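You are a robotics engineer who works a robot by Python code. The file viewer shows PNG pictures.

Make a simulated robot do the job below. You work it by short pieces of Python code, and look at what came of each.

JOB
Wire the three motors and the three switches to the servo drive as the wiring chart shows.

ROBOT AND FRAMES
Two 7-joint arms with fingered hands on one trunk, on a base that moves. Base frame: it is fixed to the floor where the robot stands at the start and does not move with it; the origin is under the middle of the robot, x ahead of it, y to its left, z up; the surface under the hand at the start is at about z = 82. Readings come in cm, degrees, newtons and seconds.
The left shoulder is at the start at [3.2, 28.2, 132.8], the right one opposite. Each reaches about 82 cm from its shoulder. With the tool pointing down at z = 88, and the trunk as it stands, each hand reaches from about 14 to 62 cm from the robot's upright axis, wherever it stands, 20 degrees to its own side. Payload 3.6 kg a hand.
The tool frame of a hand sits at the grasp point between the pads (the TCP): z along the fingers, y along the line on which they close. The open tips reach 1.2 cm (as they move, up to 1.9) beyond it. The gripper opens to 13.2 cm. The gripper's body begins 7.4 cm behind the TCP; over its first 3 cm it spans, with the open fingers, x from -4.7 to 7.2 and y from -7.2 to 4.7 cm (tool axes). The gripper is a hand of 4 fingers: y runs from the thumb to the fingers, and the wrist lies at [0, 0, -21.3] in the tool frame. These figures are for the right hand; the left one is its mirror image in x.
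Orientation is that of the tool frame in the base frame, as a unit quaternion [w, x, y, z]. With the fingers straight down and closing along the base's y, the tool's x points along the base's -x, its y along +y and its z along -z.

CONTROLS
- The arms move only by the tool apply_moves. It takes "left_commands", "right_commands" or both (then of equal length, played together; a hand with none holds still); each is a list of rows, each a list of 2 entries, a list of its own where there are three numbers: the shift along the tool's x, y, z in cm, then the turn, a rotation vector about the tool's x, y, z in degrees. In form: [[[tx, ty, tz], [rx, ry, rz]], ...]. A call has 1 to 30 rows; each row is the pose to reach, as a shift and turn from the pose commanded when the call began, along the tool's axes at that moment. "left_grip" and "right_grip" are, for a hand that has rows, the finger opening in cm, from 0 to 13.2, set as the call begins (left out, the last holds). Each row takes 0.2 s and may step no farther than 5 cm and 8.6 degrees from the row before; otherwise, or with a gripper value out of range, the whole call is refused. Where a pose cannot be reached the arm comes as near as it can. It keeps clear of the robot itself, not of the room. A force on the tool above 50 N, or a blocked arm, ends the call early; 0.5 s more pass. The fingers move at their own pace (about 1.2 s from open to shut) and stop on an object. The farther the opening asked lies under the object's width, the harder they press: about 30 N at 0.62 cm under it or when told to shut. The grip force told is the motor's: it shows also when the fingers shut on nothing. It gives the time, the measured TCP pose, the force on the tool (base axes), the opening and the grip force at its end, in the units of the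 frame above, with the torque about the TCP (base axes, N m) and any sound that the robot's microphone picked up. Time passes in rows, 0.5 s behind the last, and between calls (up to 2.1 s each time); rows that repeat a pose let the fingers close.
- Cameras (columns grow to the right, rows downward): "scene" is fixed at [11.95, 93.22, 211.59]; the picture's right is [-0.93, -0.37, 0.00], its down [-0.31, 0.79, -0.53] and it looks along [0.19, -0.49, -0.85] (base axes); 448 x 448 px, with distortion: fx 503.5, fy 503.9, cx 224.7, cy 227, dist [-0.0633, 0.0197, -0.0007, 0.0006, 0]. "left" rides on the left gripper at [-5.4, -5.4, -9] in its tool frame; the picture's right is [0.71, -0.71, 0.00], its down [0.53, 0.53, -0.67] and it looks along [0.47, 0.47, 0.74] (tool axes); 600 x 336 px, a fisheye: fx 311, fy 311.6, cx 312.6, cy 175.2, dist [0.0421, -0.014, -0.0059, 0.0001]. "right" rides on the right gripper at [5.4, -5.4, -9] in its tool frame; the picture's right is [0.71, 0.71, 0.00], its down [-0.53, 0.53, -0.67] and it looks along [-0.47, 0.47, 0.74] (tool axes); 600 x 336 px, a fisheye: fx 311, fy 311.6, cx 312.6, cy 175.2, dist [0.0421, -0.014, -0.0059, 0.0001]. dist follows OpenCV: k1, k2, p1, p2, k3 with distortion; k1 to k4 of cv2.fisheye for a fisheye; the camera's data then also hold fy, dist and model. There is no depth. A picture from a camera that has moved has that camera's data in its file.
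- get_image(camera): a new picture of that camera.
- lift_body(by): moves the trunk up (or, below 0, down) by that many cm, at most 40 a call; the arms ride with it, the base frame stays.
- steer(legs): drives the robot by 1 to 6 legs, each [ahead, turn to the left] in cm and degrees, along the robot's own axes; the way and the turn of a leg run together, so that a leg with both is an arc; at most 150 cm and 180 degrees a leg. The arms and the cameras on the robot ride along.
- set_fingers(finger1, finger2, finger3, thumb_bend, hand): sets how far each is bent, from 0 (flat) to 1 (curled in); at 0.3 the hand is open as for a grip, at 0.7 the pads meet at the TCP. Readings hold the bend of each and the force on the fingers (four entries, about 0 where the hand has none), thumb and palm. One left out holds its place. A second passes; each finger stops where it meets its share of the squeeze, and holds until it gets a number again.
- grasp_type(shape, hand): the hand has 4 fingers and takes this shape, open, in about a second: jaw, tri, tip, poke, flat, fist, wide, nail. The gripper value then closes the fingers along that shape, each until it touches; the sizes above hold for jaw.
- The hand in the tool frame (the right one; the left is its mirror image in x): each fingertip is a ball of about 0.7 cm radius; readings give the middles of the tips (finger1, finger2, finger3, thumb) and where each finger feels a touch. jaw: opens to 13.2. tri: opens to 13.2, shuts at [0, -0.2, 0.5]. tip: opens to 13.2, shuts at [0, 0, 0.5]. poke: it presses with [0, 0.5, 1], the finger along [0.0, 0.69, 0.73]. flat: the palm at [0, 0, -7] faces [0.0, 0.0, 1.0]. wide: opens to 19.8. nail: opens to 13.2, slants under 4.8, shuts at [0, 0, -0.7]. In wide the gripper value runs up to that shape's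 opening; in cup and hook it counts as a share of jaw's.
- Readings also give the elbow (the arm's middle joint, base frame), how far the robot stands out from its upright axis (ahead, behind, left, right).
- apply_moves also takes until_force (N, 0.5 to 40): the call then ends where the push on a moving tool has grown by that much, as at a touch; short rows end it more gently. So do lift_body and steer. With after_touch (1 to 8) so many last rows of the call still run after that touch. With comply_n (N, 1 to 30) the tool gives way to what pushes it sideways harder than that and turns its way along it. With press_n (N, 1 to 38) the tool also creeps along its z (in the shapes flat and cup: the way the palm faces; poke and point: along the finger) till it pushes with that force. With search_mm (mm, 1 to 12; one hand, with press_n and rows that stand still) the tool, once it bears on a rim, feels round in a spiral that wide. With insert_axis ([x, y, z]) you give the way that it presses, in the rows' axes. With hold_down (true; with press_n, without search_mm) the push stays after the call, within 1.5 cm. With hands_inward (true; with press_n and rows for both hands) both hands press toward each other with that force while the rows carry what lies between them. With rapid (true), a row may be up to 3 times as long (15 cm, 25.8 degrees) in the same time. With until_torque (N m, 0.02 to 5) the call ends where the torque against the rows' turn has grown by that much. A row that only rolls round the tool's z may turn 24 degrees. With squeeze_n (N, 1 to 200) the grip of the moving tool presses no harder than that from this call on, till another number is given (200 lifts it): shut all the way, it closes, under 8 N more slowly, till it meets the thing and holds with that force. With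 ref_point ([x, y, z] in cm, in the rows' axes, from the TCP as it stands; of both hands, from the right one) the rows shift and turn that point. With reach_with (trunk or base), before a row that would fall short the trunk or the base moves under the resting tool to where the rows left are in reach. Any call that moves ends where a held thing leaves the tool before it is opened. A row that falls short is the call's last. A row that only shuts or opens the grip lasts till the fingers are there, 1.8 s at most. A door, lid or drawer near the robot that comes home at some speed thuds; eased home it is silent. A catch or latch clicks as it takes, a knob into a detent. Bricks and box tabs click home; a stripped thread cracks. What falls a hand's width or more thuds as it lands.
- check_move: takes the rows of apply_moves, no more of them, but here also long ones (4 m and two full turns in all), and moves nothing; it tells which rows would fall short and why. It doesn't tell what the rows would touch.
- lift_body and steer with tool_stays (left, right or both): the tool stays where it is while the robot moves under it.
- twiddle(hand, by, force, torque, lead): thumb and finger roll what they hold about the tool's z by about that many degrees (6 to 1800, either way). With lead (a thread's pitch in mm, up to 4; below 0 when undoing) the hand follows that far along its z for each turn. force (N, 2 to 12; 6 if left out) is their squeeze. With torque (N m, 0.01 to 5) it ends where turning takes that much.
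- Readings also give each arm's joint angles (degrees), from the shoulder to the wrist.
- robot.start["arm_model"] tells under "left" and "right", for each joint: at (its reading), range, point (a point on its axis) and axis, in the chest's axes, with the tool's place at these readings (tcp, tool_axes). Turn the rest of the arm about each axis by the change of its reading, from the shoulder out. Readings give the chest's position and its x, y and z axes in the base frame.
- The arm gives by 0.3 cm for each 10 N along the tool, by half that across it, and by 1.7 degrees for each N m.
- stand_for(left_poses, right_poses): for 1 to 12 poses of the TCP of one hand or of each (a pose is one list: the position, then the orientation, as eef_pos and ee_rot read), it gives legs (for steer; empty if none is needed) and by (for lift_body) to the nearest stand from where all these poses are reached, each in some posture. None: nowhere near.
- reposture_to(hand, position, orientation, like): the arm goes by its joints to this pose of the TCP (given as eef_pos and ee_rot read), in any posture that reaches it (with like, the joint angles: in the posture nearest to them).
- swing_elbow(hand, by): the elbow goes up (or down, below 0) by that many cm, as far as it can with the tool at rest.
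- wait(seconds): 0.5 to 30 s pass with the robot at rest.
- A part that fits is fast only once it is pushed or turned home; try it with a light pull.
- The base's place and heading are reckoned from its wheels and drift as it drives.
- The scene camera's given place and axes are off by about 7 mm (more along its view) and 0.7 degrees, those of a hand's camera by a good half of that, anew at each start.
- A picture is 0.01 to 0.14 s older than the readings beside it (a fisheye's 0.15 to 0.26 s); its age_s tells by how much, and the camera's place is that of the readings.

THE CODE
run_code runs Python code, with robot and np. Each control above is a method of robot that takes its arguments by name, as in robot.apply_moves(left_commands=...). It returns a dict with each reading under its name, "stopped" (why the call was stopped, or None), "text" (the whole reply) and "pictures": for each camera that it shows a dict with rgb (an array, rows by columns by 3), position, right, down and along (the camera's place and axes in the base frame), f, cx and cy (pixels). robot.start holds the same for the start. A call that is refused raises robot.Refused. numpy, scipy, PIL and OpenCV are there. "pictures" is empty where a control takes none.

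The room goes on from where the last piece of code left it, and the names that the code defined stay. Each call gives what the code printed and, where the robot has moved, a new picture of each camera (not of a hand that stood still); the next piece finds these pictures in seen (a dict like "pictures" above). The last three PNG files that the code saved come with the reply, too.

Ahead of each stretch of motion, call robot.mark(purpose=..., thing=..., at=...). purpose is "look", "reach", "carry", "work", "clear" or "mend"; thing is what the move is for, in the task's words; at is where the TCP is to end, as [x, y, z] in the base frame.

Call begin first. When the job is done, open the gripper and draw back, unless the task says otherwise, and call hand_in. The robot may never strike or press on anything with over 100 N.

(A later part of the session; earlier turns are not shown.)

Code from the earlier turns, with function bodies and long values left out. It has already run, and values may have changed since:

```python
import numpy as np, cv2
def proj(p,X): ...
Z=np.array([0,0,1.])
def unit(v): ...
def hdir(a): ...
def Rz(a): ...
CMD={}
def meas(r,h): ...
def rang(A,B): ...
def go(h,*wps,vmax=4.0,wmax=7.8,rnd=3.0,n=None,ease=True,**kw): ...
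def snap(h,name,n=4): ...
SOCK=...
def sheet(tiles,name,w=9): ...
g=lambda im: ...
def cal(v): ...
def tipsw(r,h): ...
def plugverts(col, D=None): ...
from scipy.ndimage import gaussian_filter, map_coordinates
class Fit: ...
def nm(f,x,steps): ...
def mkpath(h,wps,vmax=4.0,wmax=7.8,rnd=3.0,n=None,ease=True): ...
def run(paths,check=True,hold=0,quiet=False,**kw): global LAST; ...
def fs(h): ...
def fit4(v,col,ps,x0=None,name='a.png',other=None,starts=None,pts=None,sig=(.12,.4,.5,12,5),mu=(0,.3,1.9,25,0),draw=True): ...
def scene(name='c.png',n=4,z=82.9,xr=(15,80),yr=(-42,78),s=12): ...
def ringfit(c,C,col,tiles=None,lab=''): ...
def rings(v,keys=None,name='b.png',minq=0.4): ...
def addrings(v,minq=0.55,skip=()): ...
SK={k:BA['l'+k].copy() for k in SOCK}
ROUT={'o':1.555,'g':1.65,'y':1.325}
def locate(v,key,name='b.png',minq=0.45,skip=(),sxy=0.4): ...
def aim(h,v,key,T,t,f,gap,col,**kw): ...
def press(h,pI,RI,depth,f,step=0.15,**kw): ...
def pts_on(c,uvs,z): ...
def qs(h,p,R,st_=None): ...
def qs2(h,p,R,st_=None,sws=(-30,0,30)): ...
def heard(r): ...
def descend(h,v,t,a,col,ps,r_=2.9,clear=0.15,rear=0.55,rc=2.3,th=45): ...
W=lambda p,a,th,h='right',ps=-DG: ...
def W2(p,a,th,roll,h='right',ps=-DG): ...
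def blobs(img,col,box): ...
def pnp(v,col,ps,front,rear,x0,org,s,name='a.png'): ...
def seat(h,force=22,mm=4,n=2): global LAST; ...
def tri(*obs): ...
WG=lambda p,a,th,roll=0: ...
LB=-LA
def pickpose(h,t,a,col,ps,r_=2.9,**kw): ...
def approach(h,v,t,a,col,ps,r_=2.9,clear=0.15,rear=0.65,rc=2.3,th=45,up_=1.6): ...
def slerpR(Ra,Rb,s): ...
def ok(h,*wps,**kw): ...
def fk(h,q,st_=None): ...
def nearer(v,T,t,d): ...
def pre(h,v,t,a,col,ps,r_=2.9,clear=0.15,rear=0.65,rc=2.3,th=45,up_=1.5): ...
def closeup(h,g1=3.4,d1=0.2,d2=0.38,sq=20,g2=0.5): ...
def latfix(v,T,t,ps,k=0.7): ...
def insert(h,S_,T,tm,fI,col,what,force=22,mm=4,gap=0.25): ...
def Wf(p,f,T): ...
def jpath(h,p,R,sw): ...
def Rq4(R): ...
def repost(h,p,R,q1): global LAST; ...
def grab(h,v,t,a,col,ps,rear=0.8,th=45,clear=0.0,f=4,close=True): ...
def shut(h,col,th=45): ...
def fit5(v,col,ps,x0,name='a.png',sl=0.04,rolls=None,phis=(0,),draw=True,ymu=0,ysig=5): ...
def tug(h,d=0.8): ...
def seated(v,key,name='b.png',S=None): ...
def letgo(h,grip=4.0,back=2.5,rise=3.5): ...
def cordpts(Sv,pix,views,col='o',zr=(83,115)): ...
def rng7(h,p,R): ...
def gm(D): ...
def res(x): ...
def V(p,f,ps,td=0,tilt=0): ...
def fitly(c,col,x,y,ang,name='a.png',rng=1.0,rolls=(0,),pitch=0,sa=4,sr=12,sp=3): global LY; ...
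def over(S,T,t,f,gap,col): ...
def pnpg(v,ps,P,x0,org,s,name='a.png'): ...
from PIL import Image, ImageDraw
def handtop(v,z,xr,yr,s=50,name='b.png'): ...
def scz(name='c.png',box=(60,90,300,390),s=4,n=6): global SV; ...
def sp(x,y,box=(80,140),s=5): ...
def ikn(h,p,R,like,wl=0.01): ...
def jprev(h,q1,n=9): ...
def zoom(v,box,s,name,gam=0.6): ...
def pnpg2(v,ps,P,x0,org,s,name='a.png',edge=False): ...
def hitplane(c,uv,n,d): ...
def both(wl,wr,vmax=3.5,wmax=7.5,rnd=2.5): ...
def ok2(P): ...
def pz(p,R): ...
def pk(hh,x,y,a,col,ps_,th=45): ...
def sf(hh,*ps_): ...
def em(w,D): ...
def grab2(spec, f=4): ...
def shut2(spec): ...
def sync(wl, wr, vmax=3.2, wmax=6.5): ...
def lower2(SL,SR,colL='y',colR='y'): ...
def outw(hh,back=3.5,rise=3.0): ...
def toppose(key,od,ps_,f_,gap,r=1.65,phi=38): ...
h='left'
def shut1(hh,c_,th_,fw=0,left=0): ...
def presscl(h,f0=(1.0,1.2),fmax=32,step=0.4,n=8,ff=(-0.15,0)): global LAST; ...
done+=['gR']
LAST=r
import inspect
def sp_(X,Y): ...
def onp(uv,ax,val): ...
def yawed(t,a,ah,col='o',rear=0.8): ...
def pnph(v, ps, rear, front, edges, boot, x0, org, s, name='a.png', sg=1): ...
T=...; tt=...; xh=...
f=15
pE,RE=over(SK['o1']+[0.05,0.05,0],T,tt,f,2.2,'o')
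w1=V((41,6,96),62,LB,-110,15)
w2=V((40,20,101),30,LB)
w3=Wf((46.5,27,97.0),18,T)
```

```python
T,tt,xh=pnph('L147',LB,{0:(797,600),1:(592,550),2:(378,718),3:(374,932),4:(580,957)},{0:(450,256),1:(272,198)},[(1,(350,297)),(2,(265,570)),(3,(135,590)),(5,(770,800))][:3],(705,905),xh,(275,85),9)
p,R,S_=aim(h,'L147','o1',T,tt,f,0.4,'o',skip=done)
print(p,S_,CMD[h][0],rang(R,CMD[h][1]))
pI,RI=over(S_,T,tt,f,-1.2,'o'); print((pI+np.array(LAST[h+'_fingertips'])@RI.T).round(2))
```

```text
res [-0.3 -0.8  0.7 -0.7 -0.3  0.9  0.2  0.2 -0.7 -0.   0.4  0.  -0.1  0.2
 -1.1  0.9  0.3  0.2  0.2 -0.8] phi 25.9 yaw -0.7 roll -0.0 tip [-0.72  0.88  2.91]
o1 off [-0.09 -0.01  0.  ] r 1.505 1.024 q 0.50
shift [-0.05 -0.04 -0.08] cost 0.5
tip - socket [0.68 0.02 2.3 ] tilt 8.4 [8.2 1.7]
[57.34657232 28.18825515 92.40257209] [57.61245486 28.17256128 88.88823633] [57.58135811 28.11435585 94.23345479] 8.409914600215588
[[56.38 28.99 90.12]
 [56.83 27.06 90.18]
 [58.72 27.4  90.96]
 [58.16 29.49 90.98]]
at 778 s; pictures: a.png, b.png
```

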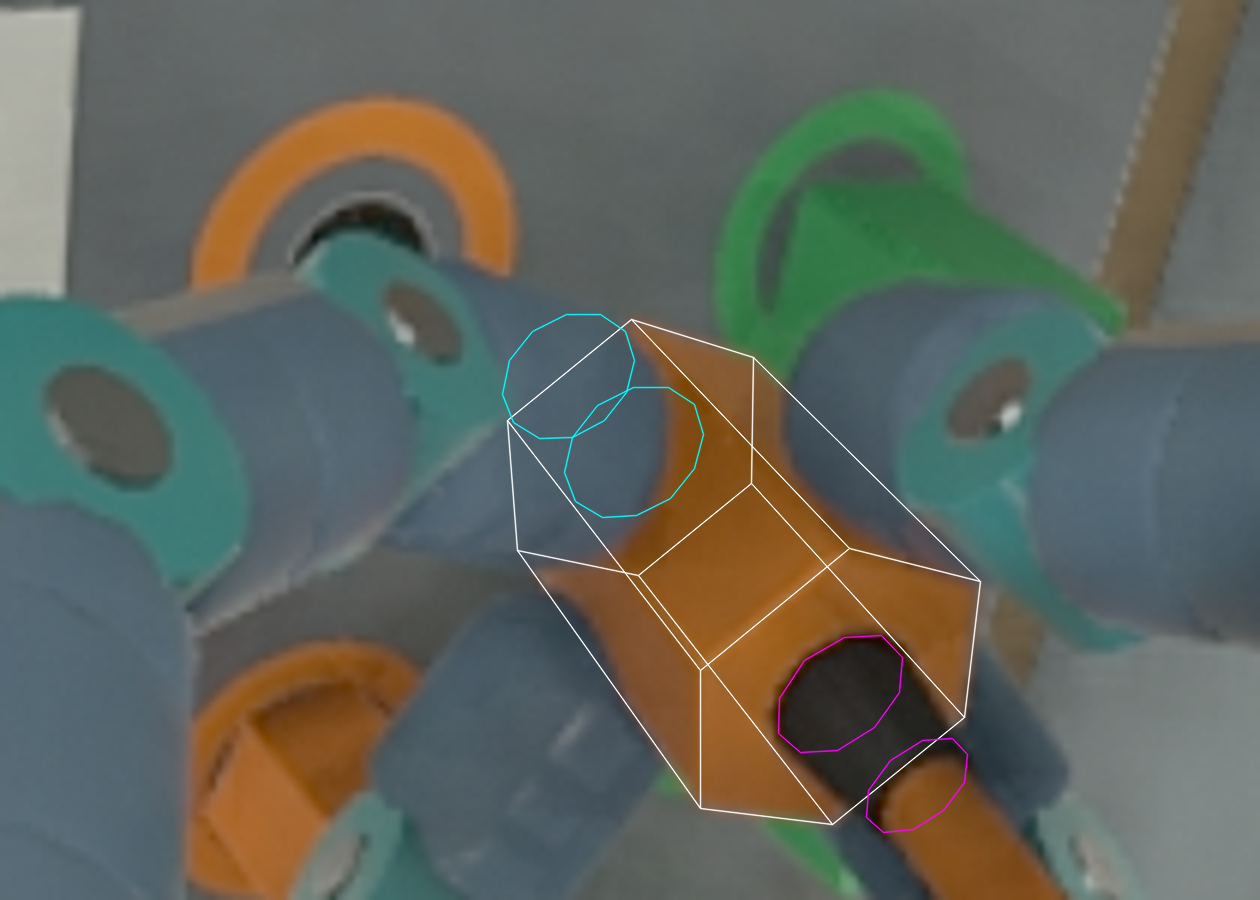

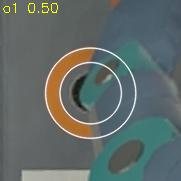

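```python
r=insert(h,S_,T,tt,f,'o','orange plug into AXIS 1',force=24)
print(tipsw(LAST,h).round(2))
```

```text
[57.27 28.09 90.88] moved [-0.14 -0.1  -1.35] stopped stopped in row 2 (left hand): it sank and bears again, or is held from two sides; the commanded pose is now the measured one
t 784.5 bend [0.67, 0.68, 0.67, 0.62] ff [14.4, 14.5, 16.4, 0.1, 15.6, 0.0] tips [[-1.4, -0.01, 0.3], [0.02, 1.31, 0.09], [1.39, -0.01, 0.35], [0.01, -1.41, 0.34]] touch [[-1.17, 0.3, 0.69], [-0.19, 0.94, 0.49], [1.11, -0.08, 0.19], [0.12, -1.15, 0.15]] F [-2.7, 0.6, 4.5]
HEARD heard: snap
[[56.31 28.9  90.19]
 [56.72 27.   90.39]
 [58.51 27.38 90.98]
 [58.07 29.29 91.02]]
at 785 s; pictures: scene, left
```

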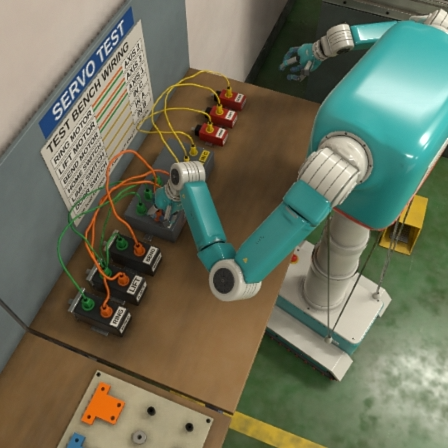

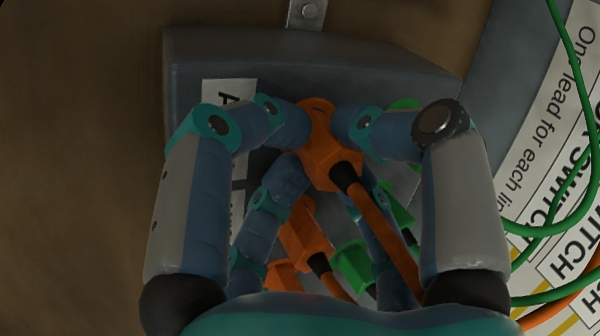

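```python
done.append('o1')
p,R=CMD[h]; fd=hdir(f)
ex=[(p+[0,0,1.5]-0.7*fd,R),(p+[0,0,4.2]-4*fd,R),(p+[0,0,5.0]-10*fd,R)]
print(ok(h,*ex))
robot.mark(purpose='clear',thing='orange plug in AXIS 1',at=ex[-1][0].round(1).tolist())
run({h:[(p+[0,0,0.1],R),(p+[0,0,0.4],R)]},left_grip=4.1,quiet=True); fs(h)
go(h,*ex,vmax=2.2,rnd=1.5,left_grip=4.3); fs(h)
snap(h,'L148',4)
zoom('L148',(200,0,600,336),3,'a.png')
scz('c.png',box=(40,60,280,350),s=4)
```

```text
every row is in reach
t 787.3 bend [0.57, 0.58, 0.58, 0.57] ff [1.6, 1.6, 0.1, 0.0, 0.0, 0.1] tips [[-2.84, 0.0, 0.52], [0.0, 2.71, 0.5], [2.73, -0.06, 0.44], [0.06, -2.69, 0.42]] touch [[-2.65, 0.34, 1.28], [-0.44, 2.74, 1.21], None, None] F [0.1, 1.3, 3.2]
left at [47.7  25.79 95.54] err [ 0.09  0.29 -0.34] ang 0.16 F [-0.7, 0.1, -0.3] elbow [24.9, 46.67, 105.08] q [3.2, 43.7, -19.8, 137.3, 20.3, -106.4, -67.4]
t 789.2 bend [0.57, 0.57, 0.57, 0.57] ff [0.0, 0.0, 0.1, 0.0, 0.0, 0.0] tips [[-2.84, 0.0, 0.52], [-0.02, 2.77, 0.53], [2.78, 0.01, 0.5], [0.02, -2.82, 0.55]] touch None F [-0.7, 0.1, -0.3]
at 789 s; pictures: scene, left, a.png, c.png
```

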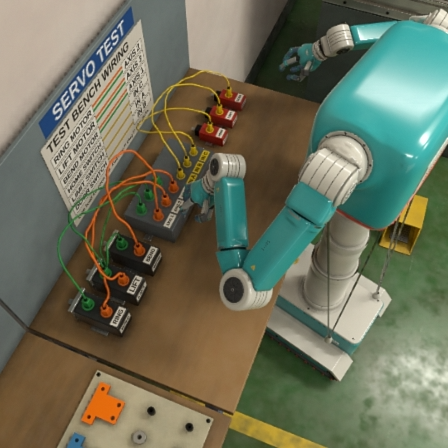

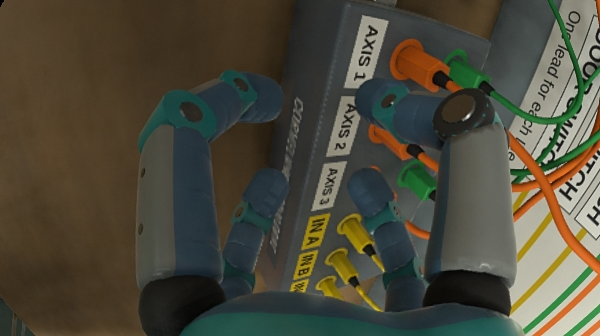

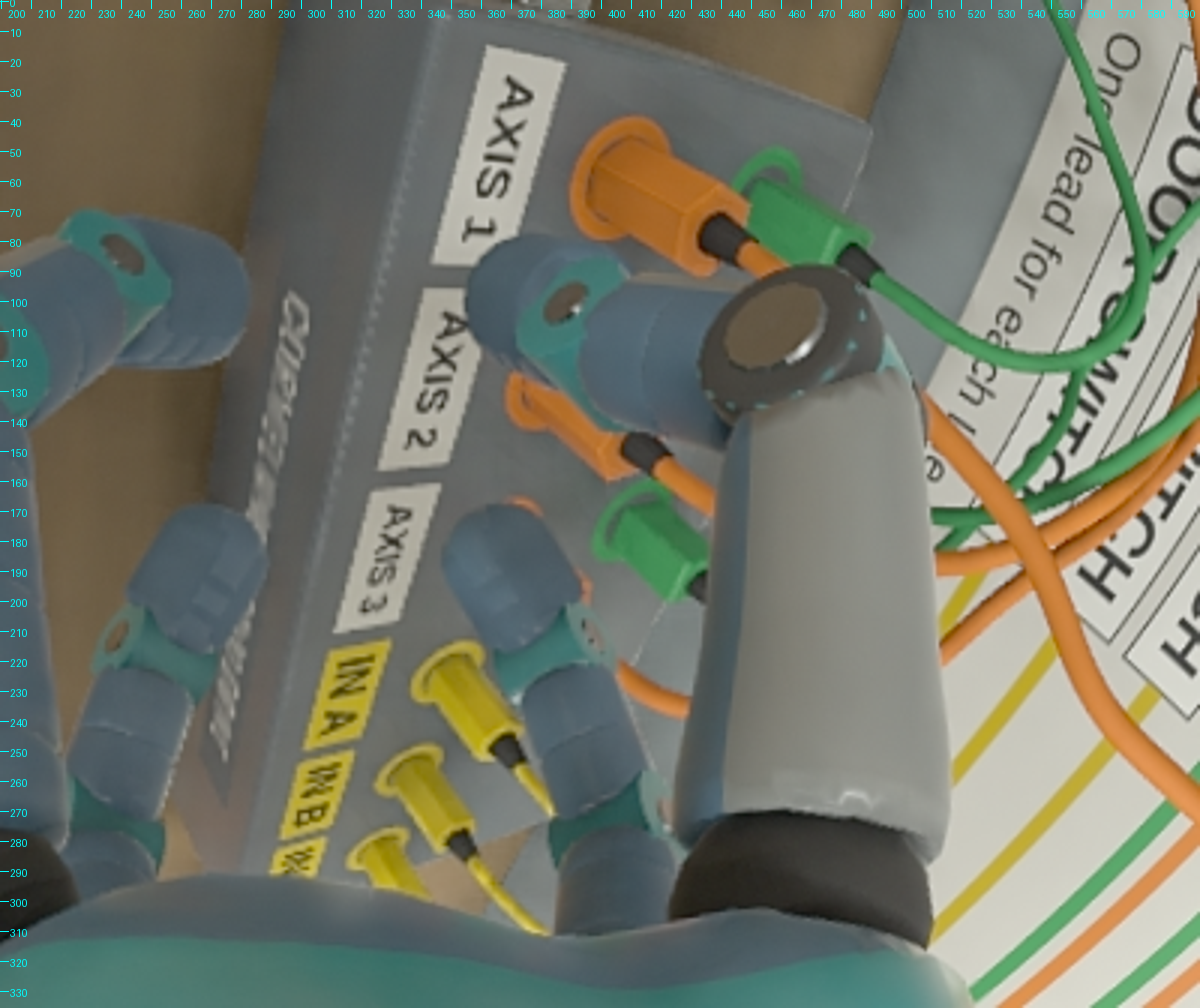

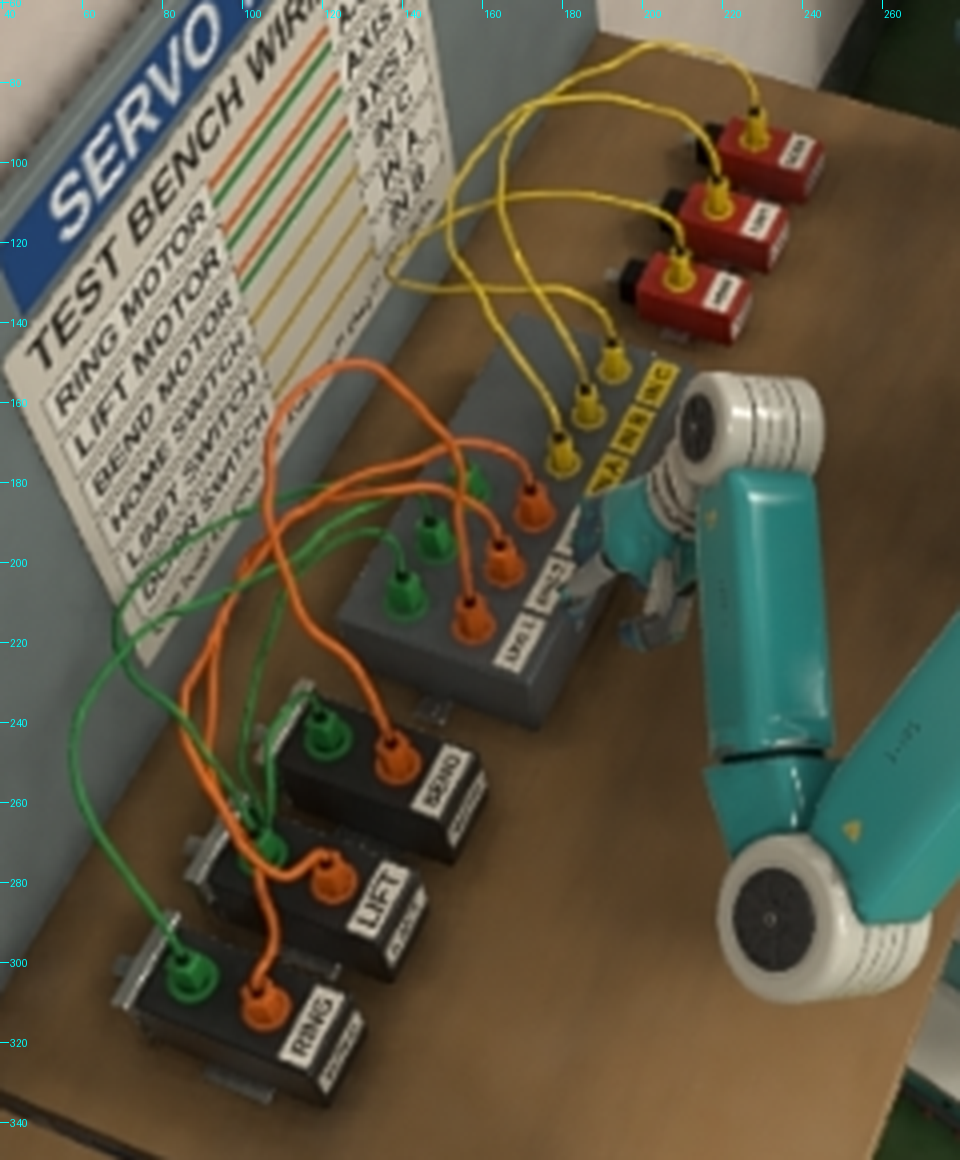

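```python
def seat2(v,key):
    c=cal(v); col=SOCK[key][1]; F=Fit(c,col); S=SK[key]; im=np.asarray(c['rgbf'],float)+8; R_,G_,B_=im[...,0],im[...,1],im[...,2]
    m={'o':(R_-G_)*np.clip((G_-B_+5)/15,0,1),'g':(G_-np.maximum(R_,B_)),'y':(G_-B_)}[col]; m=gaussian_filter(m,0.5)
    an=np.radians(np.arange(0,360,5)); E=np.c_[np.cos(an),np.sin(an),0*an]; ro=ROUT[col]
    def ring(d):
        a_=proj(c,S+[d[0],d[1],0]+E*(ro-0.13)); b_=proj(c,S+[d[0],d[1],0]+E*(ro+0.13))
        s=map_coordinates(m,[a_[:,1],a_[:,0]],order=1)-map_coordinates(m,[b_[:,1],b_[:,0]],order=1); return np.sum(np.sqrt(np.maximum(s,0)+1))
    d0=max(([a,b] for a in np.arange(-.7,.71,.07) for b in np.arange(-.7,.71,.07)),key=ring); d,_=nm(lambda d:-ring(d),d0,[.04,.04])
    S2=S+[d[0],d[1],0]
    def pose(x): return np.array([[1,0,0],[0,-1,0],[0,0,-1.]])@Rz(x[3]*20),S2+x[:3]
    best=min((nm(lambda x:-F.score(*pose(x),0.7)+(x[0]**2+x[1]**2)/0.02**2,[0,0,z,r_/20],[.03,.03,.12,.3]) for z in (0,0.3,0.7) for r_ in ((0,20,40) if col!='g' else (0,))),key=lambda b:b[1])
    x=best[0].copy(); gap=x[2]; x[:3]=0; T_,t_=pose(x)
    W=plugverts(col)[0]@T_.T+t_; u=np.r_[proj(c,W),proj(c,S2+E*ro)]; cen=(u.min(0)+u.max(0))/2; hf=int(max(np.ptp(u,axis=0))/2+6); box=[int(cen[0]-hf),int(cen[1]-hf),int(cen[0]-hf)+2*hf,int(cen[1]-hf)+2*hf]; s=300/(2*hf)
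    I=np.ascontiguousarray(np.array(Image.fromarray(g(c['rgbf']).astype(np.uint8)).crop(box).resize((300,300),Image.BICUBIC)))
    U=lambda X:tuple(int(round(w)) for w in (proj(c,X)-box[:2]+.5)*s-.5)
    for X in S2+E[::2]*ro: cv2.circle(I,U(X),1,(0,255,255),-1)
    for X in W: cv2.circle(I,U(X),2,(255,255,255),-1)
    cv2.putText(I,'%s %s gap %.2f'%(key,v,gap),(3,14),0,0.5,(255,255,255),1); print(key,v,'gap %.2f'%gap,'ring off',np.round(d,2),'score %.0f'%-best[1]); return I
LST=[('L148','o1'),('L148','g1'),('L148','A'),('L148','B'),('L148','C'),('L133','g2'),('L133','g3'),('L147','o2'),('L143','oB'),('L139','gB'),('L137','oL'),('L138','gL'),('L137','gR'),('L145','HOME'),('L140','oR'),('L144','LIMIT')]
tiles=[seat2(v,k) for v,k in LST]; sheet(tiles,'a.png',4)
```

```text
Traceback (most recent call last):
  File "code305", line 12, in <genexpr>
    best=min((nm(lambda x:-F.score(*pose(x),0.7)+(x[0]**2+x[1]**2)/0.02**2,[0,0,z,r_/20],[.03,.03,.12,.3]) for z in (0,0.3,0.7) for r_ in ((0,20,40) if col!='g' else (0,))),key=lambda b:b[1])
              ~~^^^^^^^^^^^^^^^^^^^^^^^^^^^^^^^^^^^^^^^^^^^^^^^^^^^^^^^^^^^^^^^^^^^^^^^^^^^^^^^^^^^^^^^^^^
  File "code29", line 36, in nm
    x=np.array(x,float); s=minimize(f,x,method='Nelder-Mead',options=dict(initial_simplex=np.array([x]+[x+e for e in np.diag(steps)]),xatol=.003,fatol=.02,maxfev=900)); return s.x,s.fun
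                           ~~~~~~~~^^^^^^^^^^^^^^^^^^^^^^^^^^^^^^^^^^^^^^^^^^^^^^^^^^^^^^^^^^^^^^^^^^^^^^^^^^^^^^^^^^^^^^^^^^^^^^^^^^^^^^^^^^^^^^^^^^^^^^^^^^^^^^^^^^^^
  File "code305", line 12, in <lambda>
    best=min((nm(lambda x:-F.score(*pose(x),0.7)+(x[0]**2+x[1]**2)/0.02**2,[0,0,z,r_/20],[.03,.03,.12,.3]) for z in (0,0.3,0.7) for r_ in ((0,20,40) if col!='g' else (0,))),key=lambda b:b[1])
                           ~~~~~~~^^^^^^^^^^^^^^
  File "code29", line 31, in score
    gm=np.sqrt(sum((map_coordinates(gx,co,order=1)*n[:,0]+map_coordinates(gy,co,order=1)*n[:,1])**2 for gx,gy in s.G[sg]))
                                                                                                                 ~~~^^^^
KeyError: 0.7
at 789 s; pictures: none, as the robot has not moved
```

```python
exec(inspect.getsource(seat2).replace('*pose(x),0.7)','*pose(x),0.8)'))
tiles=[seat2(v,k) for v,k in LST]; sheet(tiles,'a.png',4)
```

```text
o1 L148 gap -0.16 ring off [-0.46  0.  ] score 185
g1 L148 gap -0.82 ring off [0.47 0.3 ] score 120
A L148 gap -0.11 ring off [-0.44  0.24] score 213
B L148 gap -0.13 ring off [-0.43  0.28] score 230
C L148 gap -0.40 ring off [-0.41  0.32] score 166
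g2 L133 gap 0.02 ring off [ 0.2  -0.06] score 164
g3 L133 gap 0.01 ring off [ 0.25 -0.07] score 177
o2 L147 gap -0.77 ring off [ 0.1  -0.03] score 95
oB L143 gap -0.71 ring off [0.02 0.04] score 190
gB L139 gap -0.05 ring off [-0.09  0.22] score 204
oL L137 gap 0.13 ring off [-0.22 -0.26] score 213
gL L138 gap 0.03 ring off [-0.29 -0.03] score 199
gR L137 gap 0.10 ring off [-0.25 -0.3 ] score 168
HOME L145 gap -0.10 ring off [ 0.63 -0.12] score 236
oR L140 gap -0.22 ring off [-0.18  0.13] score 147
LIMIT L144 gap -0.06 ring off [ 0.37 -0.08] score 139
at 789 s; pictures: a.png
```

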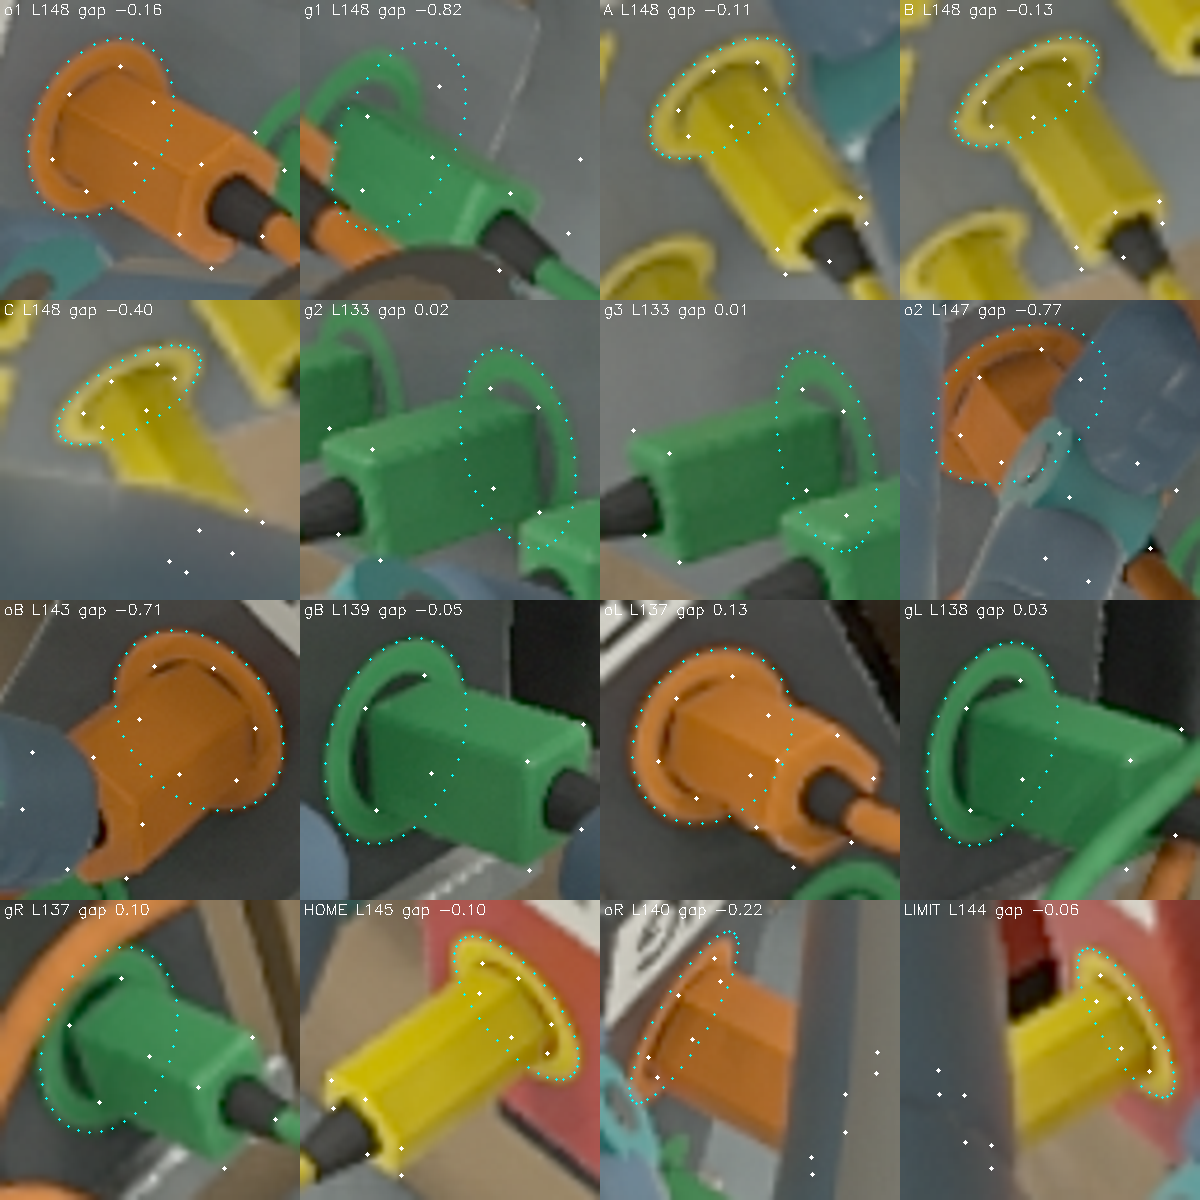

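```python
snap('right','R101',6)
zoom('R101',(0,0,600,336),2,'b.png')
tl=[]
for v,k in [('L137','oL'),('L140','oL'),('L143','oL'),('L140d','oL'),('L141','oR'),('L140','oR'),('L143','oB'),('L148','o1')]:
    c=cal(v); u=proj(c,SK[k]+[0,0,0.8]); d=np.linalg.norm(c['position']-SK[k]); hf=int(311*2.6/d)
    box=(int(u[0]-hf),int(u[1]-hf),int(u[0]+hf),int(u[1]+hf))
    I=np.ascontiguousarray(np.array(Image.fromarray(g(c['rgbf']).astype(np.uint8)).crop(box).resize((360,360),Image.BICUBIC)))
    cv2.putText(I,'%s %s el %.0f'%(k,v,np.degrees(np.arcsin((c['position'][2]-88.9)/d))),(3,14),0,0.5,(255,255,255),1); tl.append(I)
sheet(tl,'a.png',4)
```

```text
at 789 s; pictures: b.png, a.png
```

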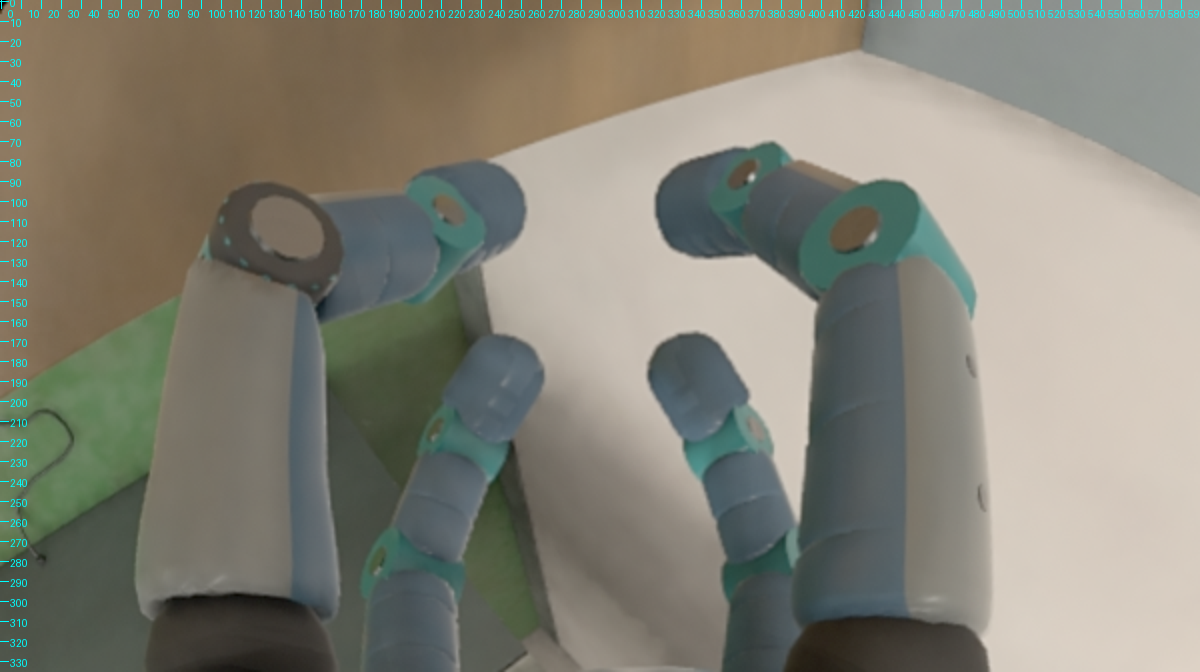

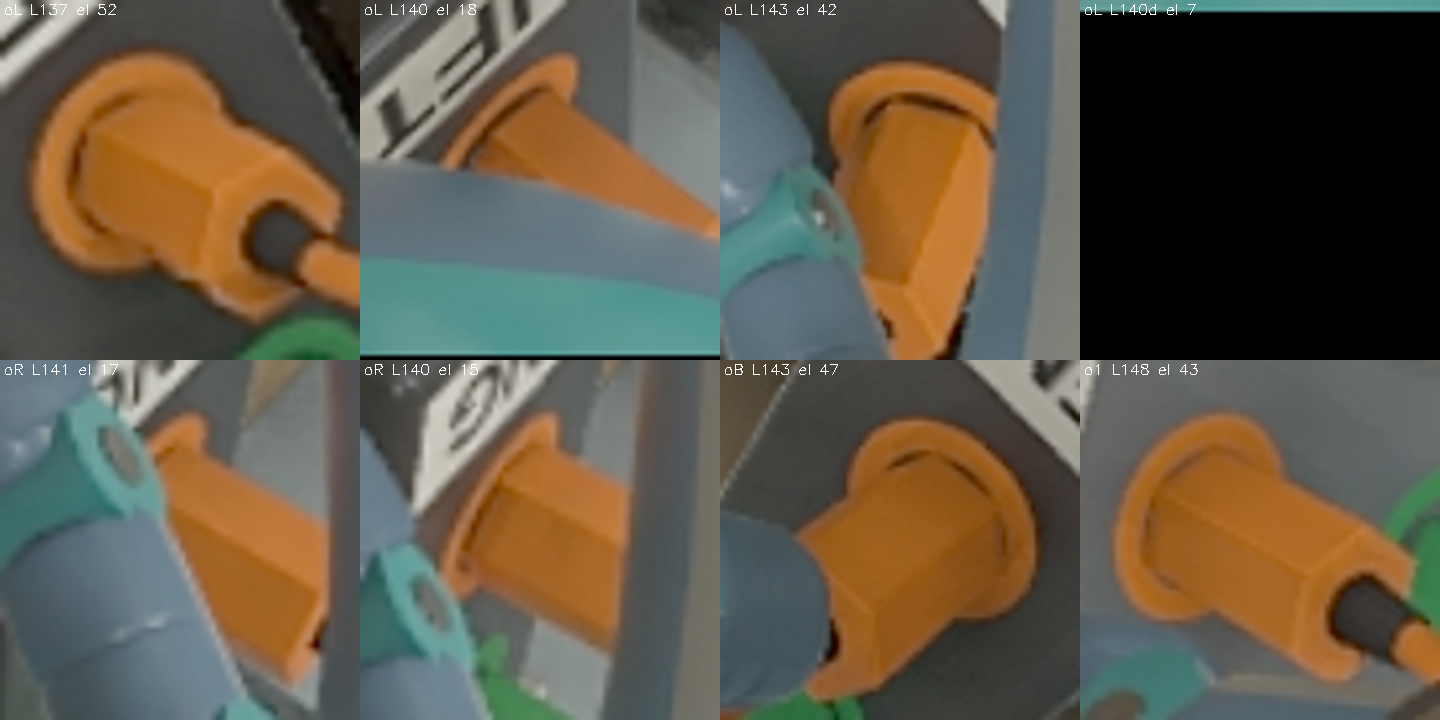

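```python
q=scz('c.png',box=(190,70,260,150),s=14,n=20)
im=np.asarray(q['rgbf'],float); lum=im.mean(2); yel=np.clip(im[...,1]-im[...,2]-15,0,None)
for k in ('HOME','LIMIT','DOOR','A','B','C'):
    S=SK[k]; zs=np.arange(-2.5,6.01,0.25); u=proj(q,S+zs[:,None]*Z)
    d=unit(u[-1]-u[0]); n=np.array([-d[1],d[0]])
    pr=np.mean([map_coordinates(yel,[(u+o*n)[:,1],(u+o*n)[:,0]],order=3) for o in (-0.7,0,0.7)],0)
    zz=np.linspace(zs[0],zs[-1],800); pp=np.interp(zz,zs,pr); pk_=pp[(zz>0)&(zz<2.5)].mean()
    lo=zz[np.argmax(pp>0.5*pk_)]; hi=zz[(zz>2)][np.argmax(pp[zz>2]<0.6*pk_)]
    print(k,'ring edge at %.2f, boot begins at %.2f, span %.2f'%(lo,hi,hi-lo),pr.round(0)[::2])
```

```text
HOME ring edge at -1.63, boot begins at 2.77, span 4.39 [ 2. 20. 50. 72. 74. 76. 80. 84. 88. 87. 71. 32. 22. 27. 31. 38. 48. 57.]
LIMIT ring edge at -1.39, boot begins at 2.77, span 4.16 [ 1. 12. 39. 64. 75. 84. 91. 94. 96. 90. 75. 34. 23. 36. 46. 52. 52. 47.]
DOOR ring edge at -1.33, boot begins at 2.70, span 4.03 [-0.  8. 31. 56. 69. 75. 80. 82. 83. 79. 63. 26. 25. 37. 45. 50. 50. 47.]
A ring edge at -1.48, boot begins at 2.52, span 4.00 [ 1. 17. 37. 52. 63. 72. 79. 83. 81. 69. 46. 13. 21. 29. 34. 39. 41. 40.]
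B ring edge at -1.36, boot begins at 2.67, span 4.03 [-1.  9. 31. 48. 58. 65. 71. 75. 78. 74. 54. 21. 20. 23. 22. 21. 20. 18.]
C ring edge at -1.31, boot begins at 2.64, span 3.95 [-0. 10. 34. 55. 70. 79. 86. 90. 91. 86. 63. 22. 18. 33. 39. 43. 45. 43.]
at 789 s; pictures: c.png
```

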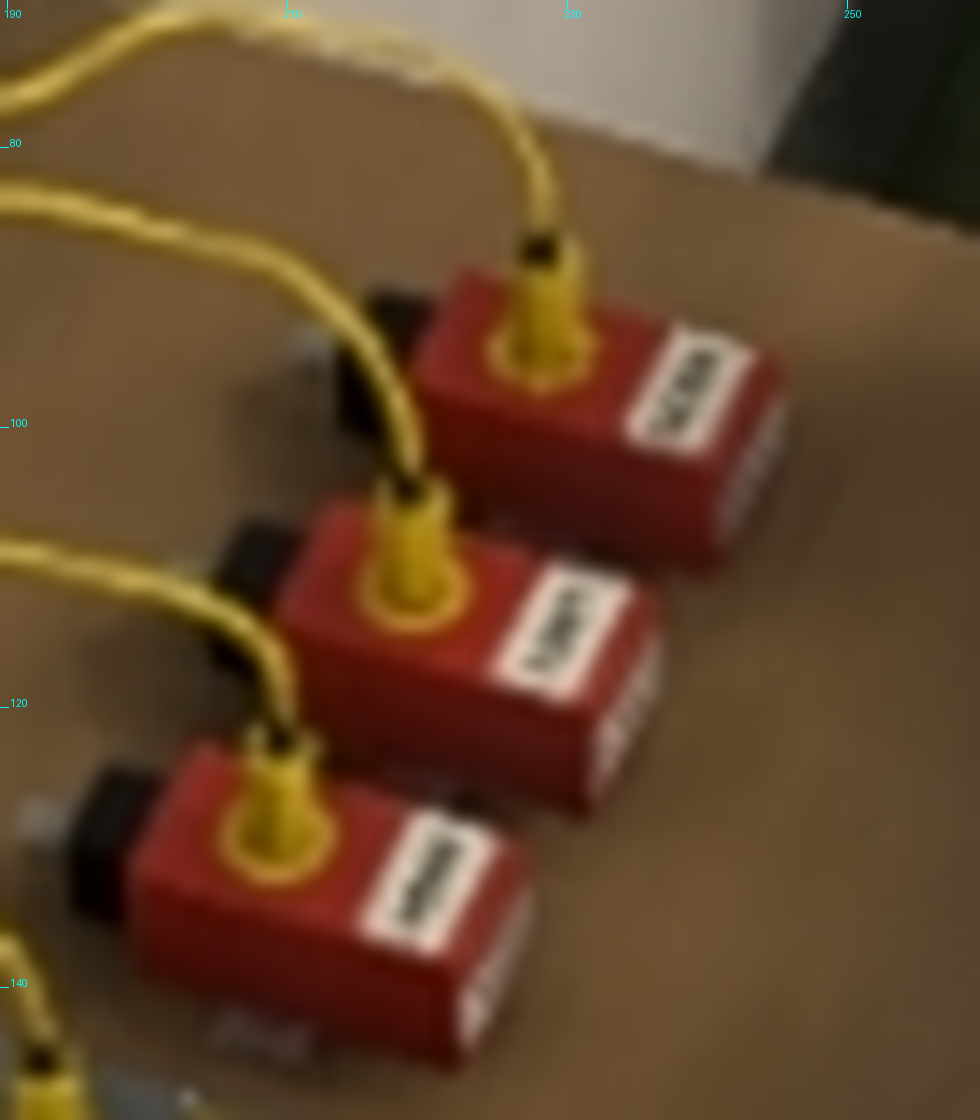

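```python
p,R=CMD[h]; pF=np.array([38.0,30.0,101.0]); RF=slerpR(R,V(pF,20,LB)[1],0.5)
print(ok(h,(pF,RF)),rng7(h,pF,RF),CMD['right'][0],meas(LAST,'right')[0])
path=mkpath(h,[(pF,RF)],3.0,7.8)
robot.mark(purpose='clear',thing='servo drive and its leads',at=pF.tolist())
r=run({'left':path,'right':[CMD['right']]*len(path)},left_grip=8.0,right_grip=8.0); fs('left'); fs('right')
scz('c.png',box=(30,50,290,350),s=4,n=10)
```

```text
left hand would fall short: row 3, 4, 5, 6, 7 (row 3: joint 4, 6 at its end (1 is at the shoulder); short by 3.4 cm and 3.0 degree d20 - [ 40.3  -34.75  97.09] [ 40.35 -34.86  96.75]
NOT RUN: left hand would fall short: row 3, 4, 5, 6, 7 (row 3: joint 4, 6 at its end (1 is at the shoulder); short by 1.8 cm and 2.0 degrees; the last pose is in reach with the trunk moved by 10.0 cm; with reach_with the robot looks for a place from which the rows are in reach)
left fingertips at the last pose, as now bent (base frame): [[35.8, 31.5, 99.9], [36.9, 27.7, 99.9], [40.6, 28.8, 100.8], [39.5, 32.6, 100.7]]
right fingertips at the last pose, as now bent (base frame): [[42.0, -33.1, 97.6], [42.0, -36.6, 97.6], [39.4, -36.6, 95.2], [39.4, -33.0, 95.3]]
Traceback (most recent call last):
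  File "code309", line 6, in <module>
    r=run({'left':path,'right':[CMD['right']]*len(path)},left_grip=8.0,right_grip=8.0); fs('left'); fs('right')
  File "code35", line 10, in run
    if 'fall short' in c['text']: print('NOT RUN:',c['text']); raise RuntimeError('short')
                                                               ^^^^^^^^^^^^^^^^^^^^^^^^^^^
RuntimeError: short
at 789 s; pictures: scene
```

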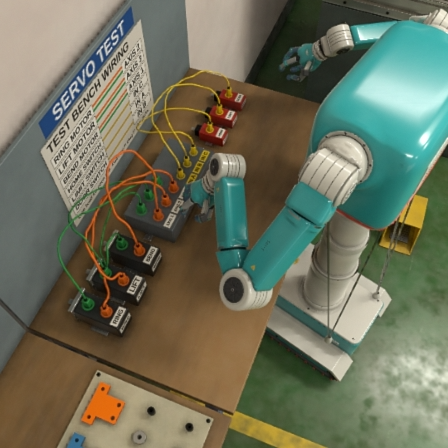

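```python
pF,RF=V((36,24,99),30,LB,-150,14)
res_=ok(h,(pF,RF)); print(res_,rng7(h,pF,RF))
if res_.startswith('every'):
    path=mkpath(h,[(pF,RF)],3.0,7.8)
    robot.mark(purpose='clear',thing='servo drive and its leads',at=pF.tolist())
    r=run({'left':path,'right':[CMD['right']]*len(path)},left_grip=8.0,right_grip=8.0); fs('left'); fs('right')
    scz('c.png',box=(30,50,290,350),s=4,n=10)
```

```text
every row is in reach d27 sw -30..50 j7 -35..-30
left at [36.03 23.95 98.85] err [ 0.03 -0.05 -0.15] ang 0.22 F [0.3, -0.4, 0.6] elbow [27.36, 50.73, 110.88] q [6.7, 55.9, -13.8, 138.7, 76.9, -108.5, -33.2]
right at [ 40.36 -34.87  96.76] err [ 0.06 -0.12 -0.33] ang 0.19 F [-0.1, 0.0, 0.8] elbow [3.32, -52.39, 110.46] q [15.7, 55.5, -36.8, 129.9, 24.2, -66.7, 91.4]
t 791.2 bend [0.46, 0.46, 0.46, 0.46] ff [0.1, 0.0, 0.0, 0.0, 0.0, 0.0] tips [[-4.57, 0.02, 0.54], [0.01, 4.59, 0.52], [4.68, 0.0, 0.5], [0.05, -4.71, 0.48]] touch None F [0.3, -0.4, 0.6]
t 791.2 bend [0.46, 0.46, 0.46, 0.46] ff [0.0, 0.1, 0.0, 0.1, 0.0, 0.0] tips [[4.61, 0.1, 0.48], [-0.01, 4.57, 0.62], [-4.6, 0.01, 0.48], [0.02, -4.63, 0.48]] touch None F [-0.1, 0.0, 0.8]
at 791 s; pictures: scene, right, left, c.png
```

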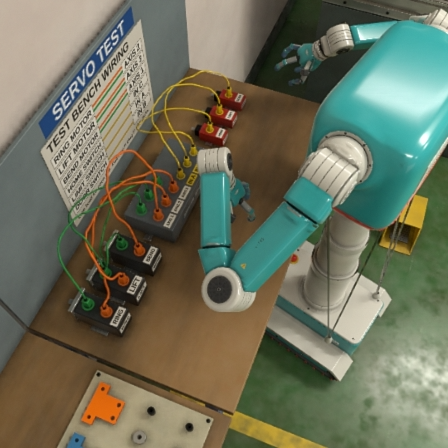

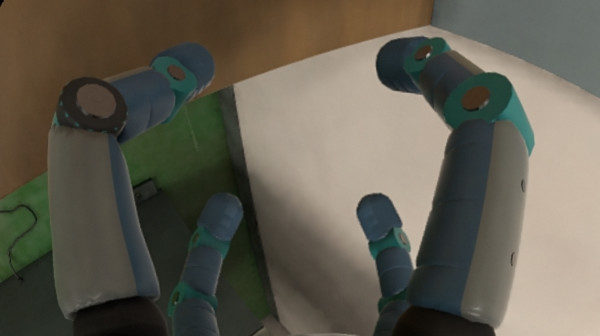

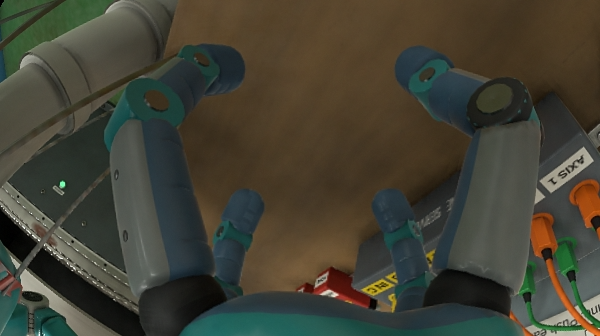

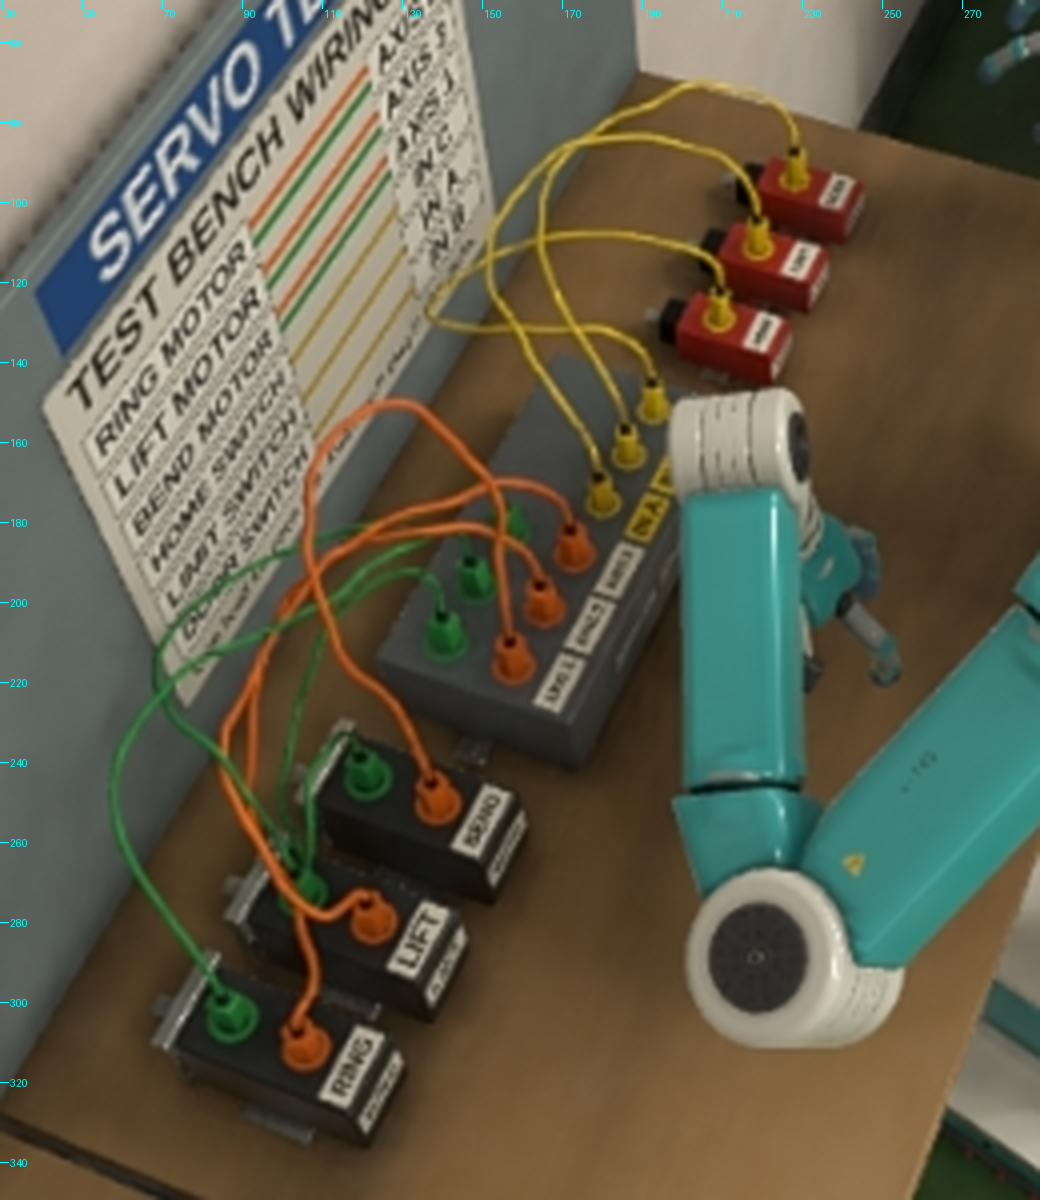

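Request:
hand_in()

```text
Handed in.
```

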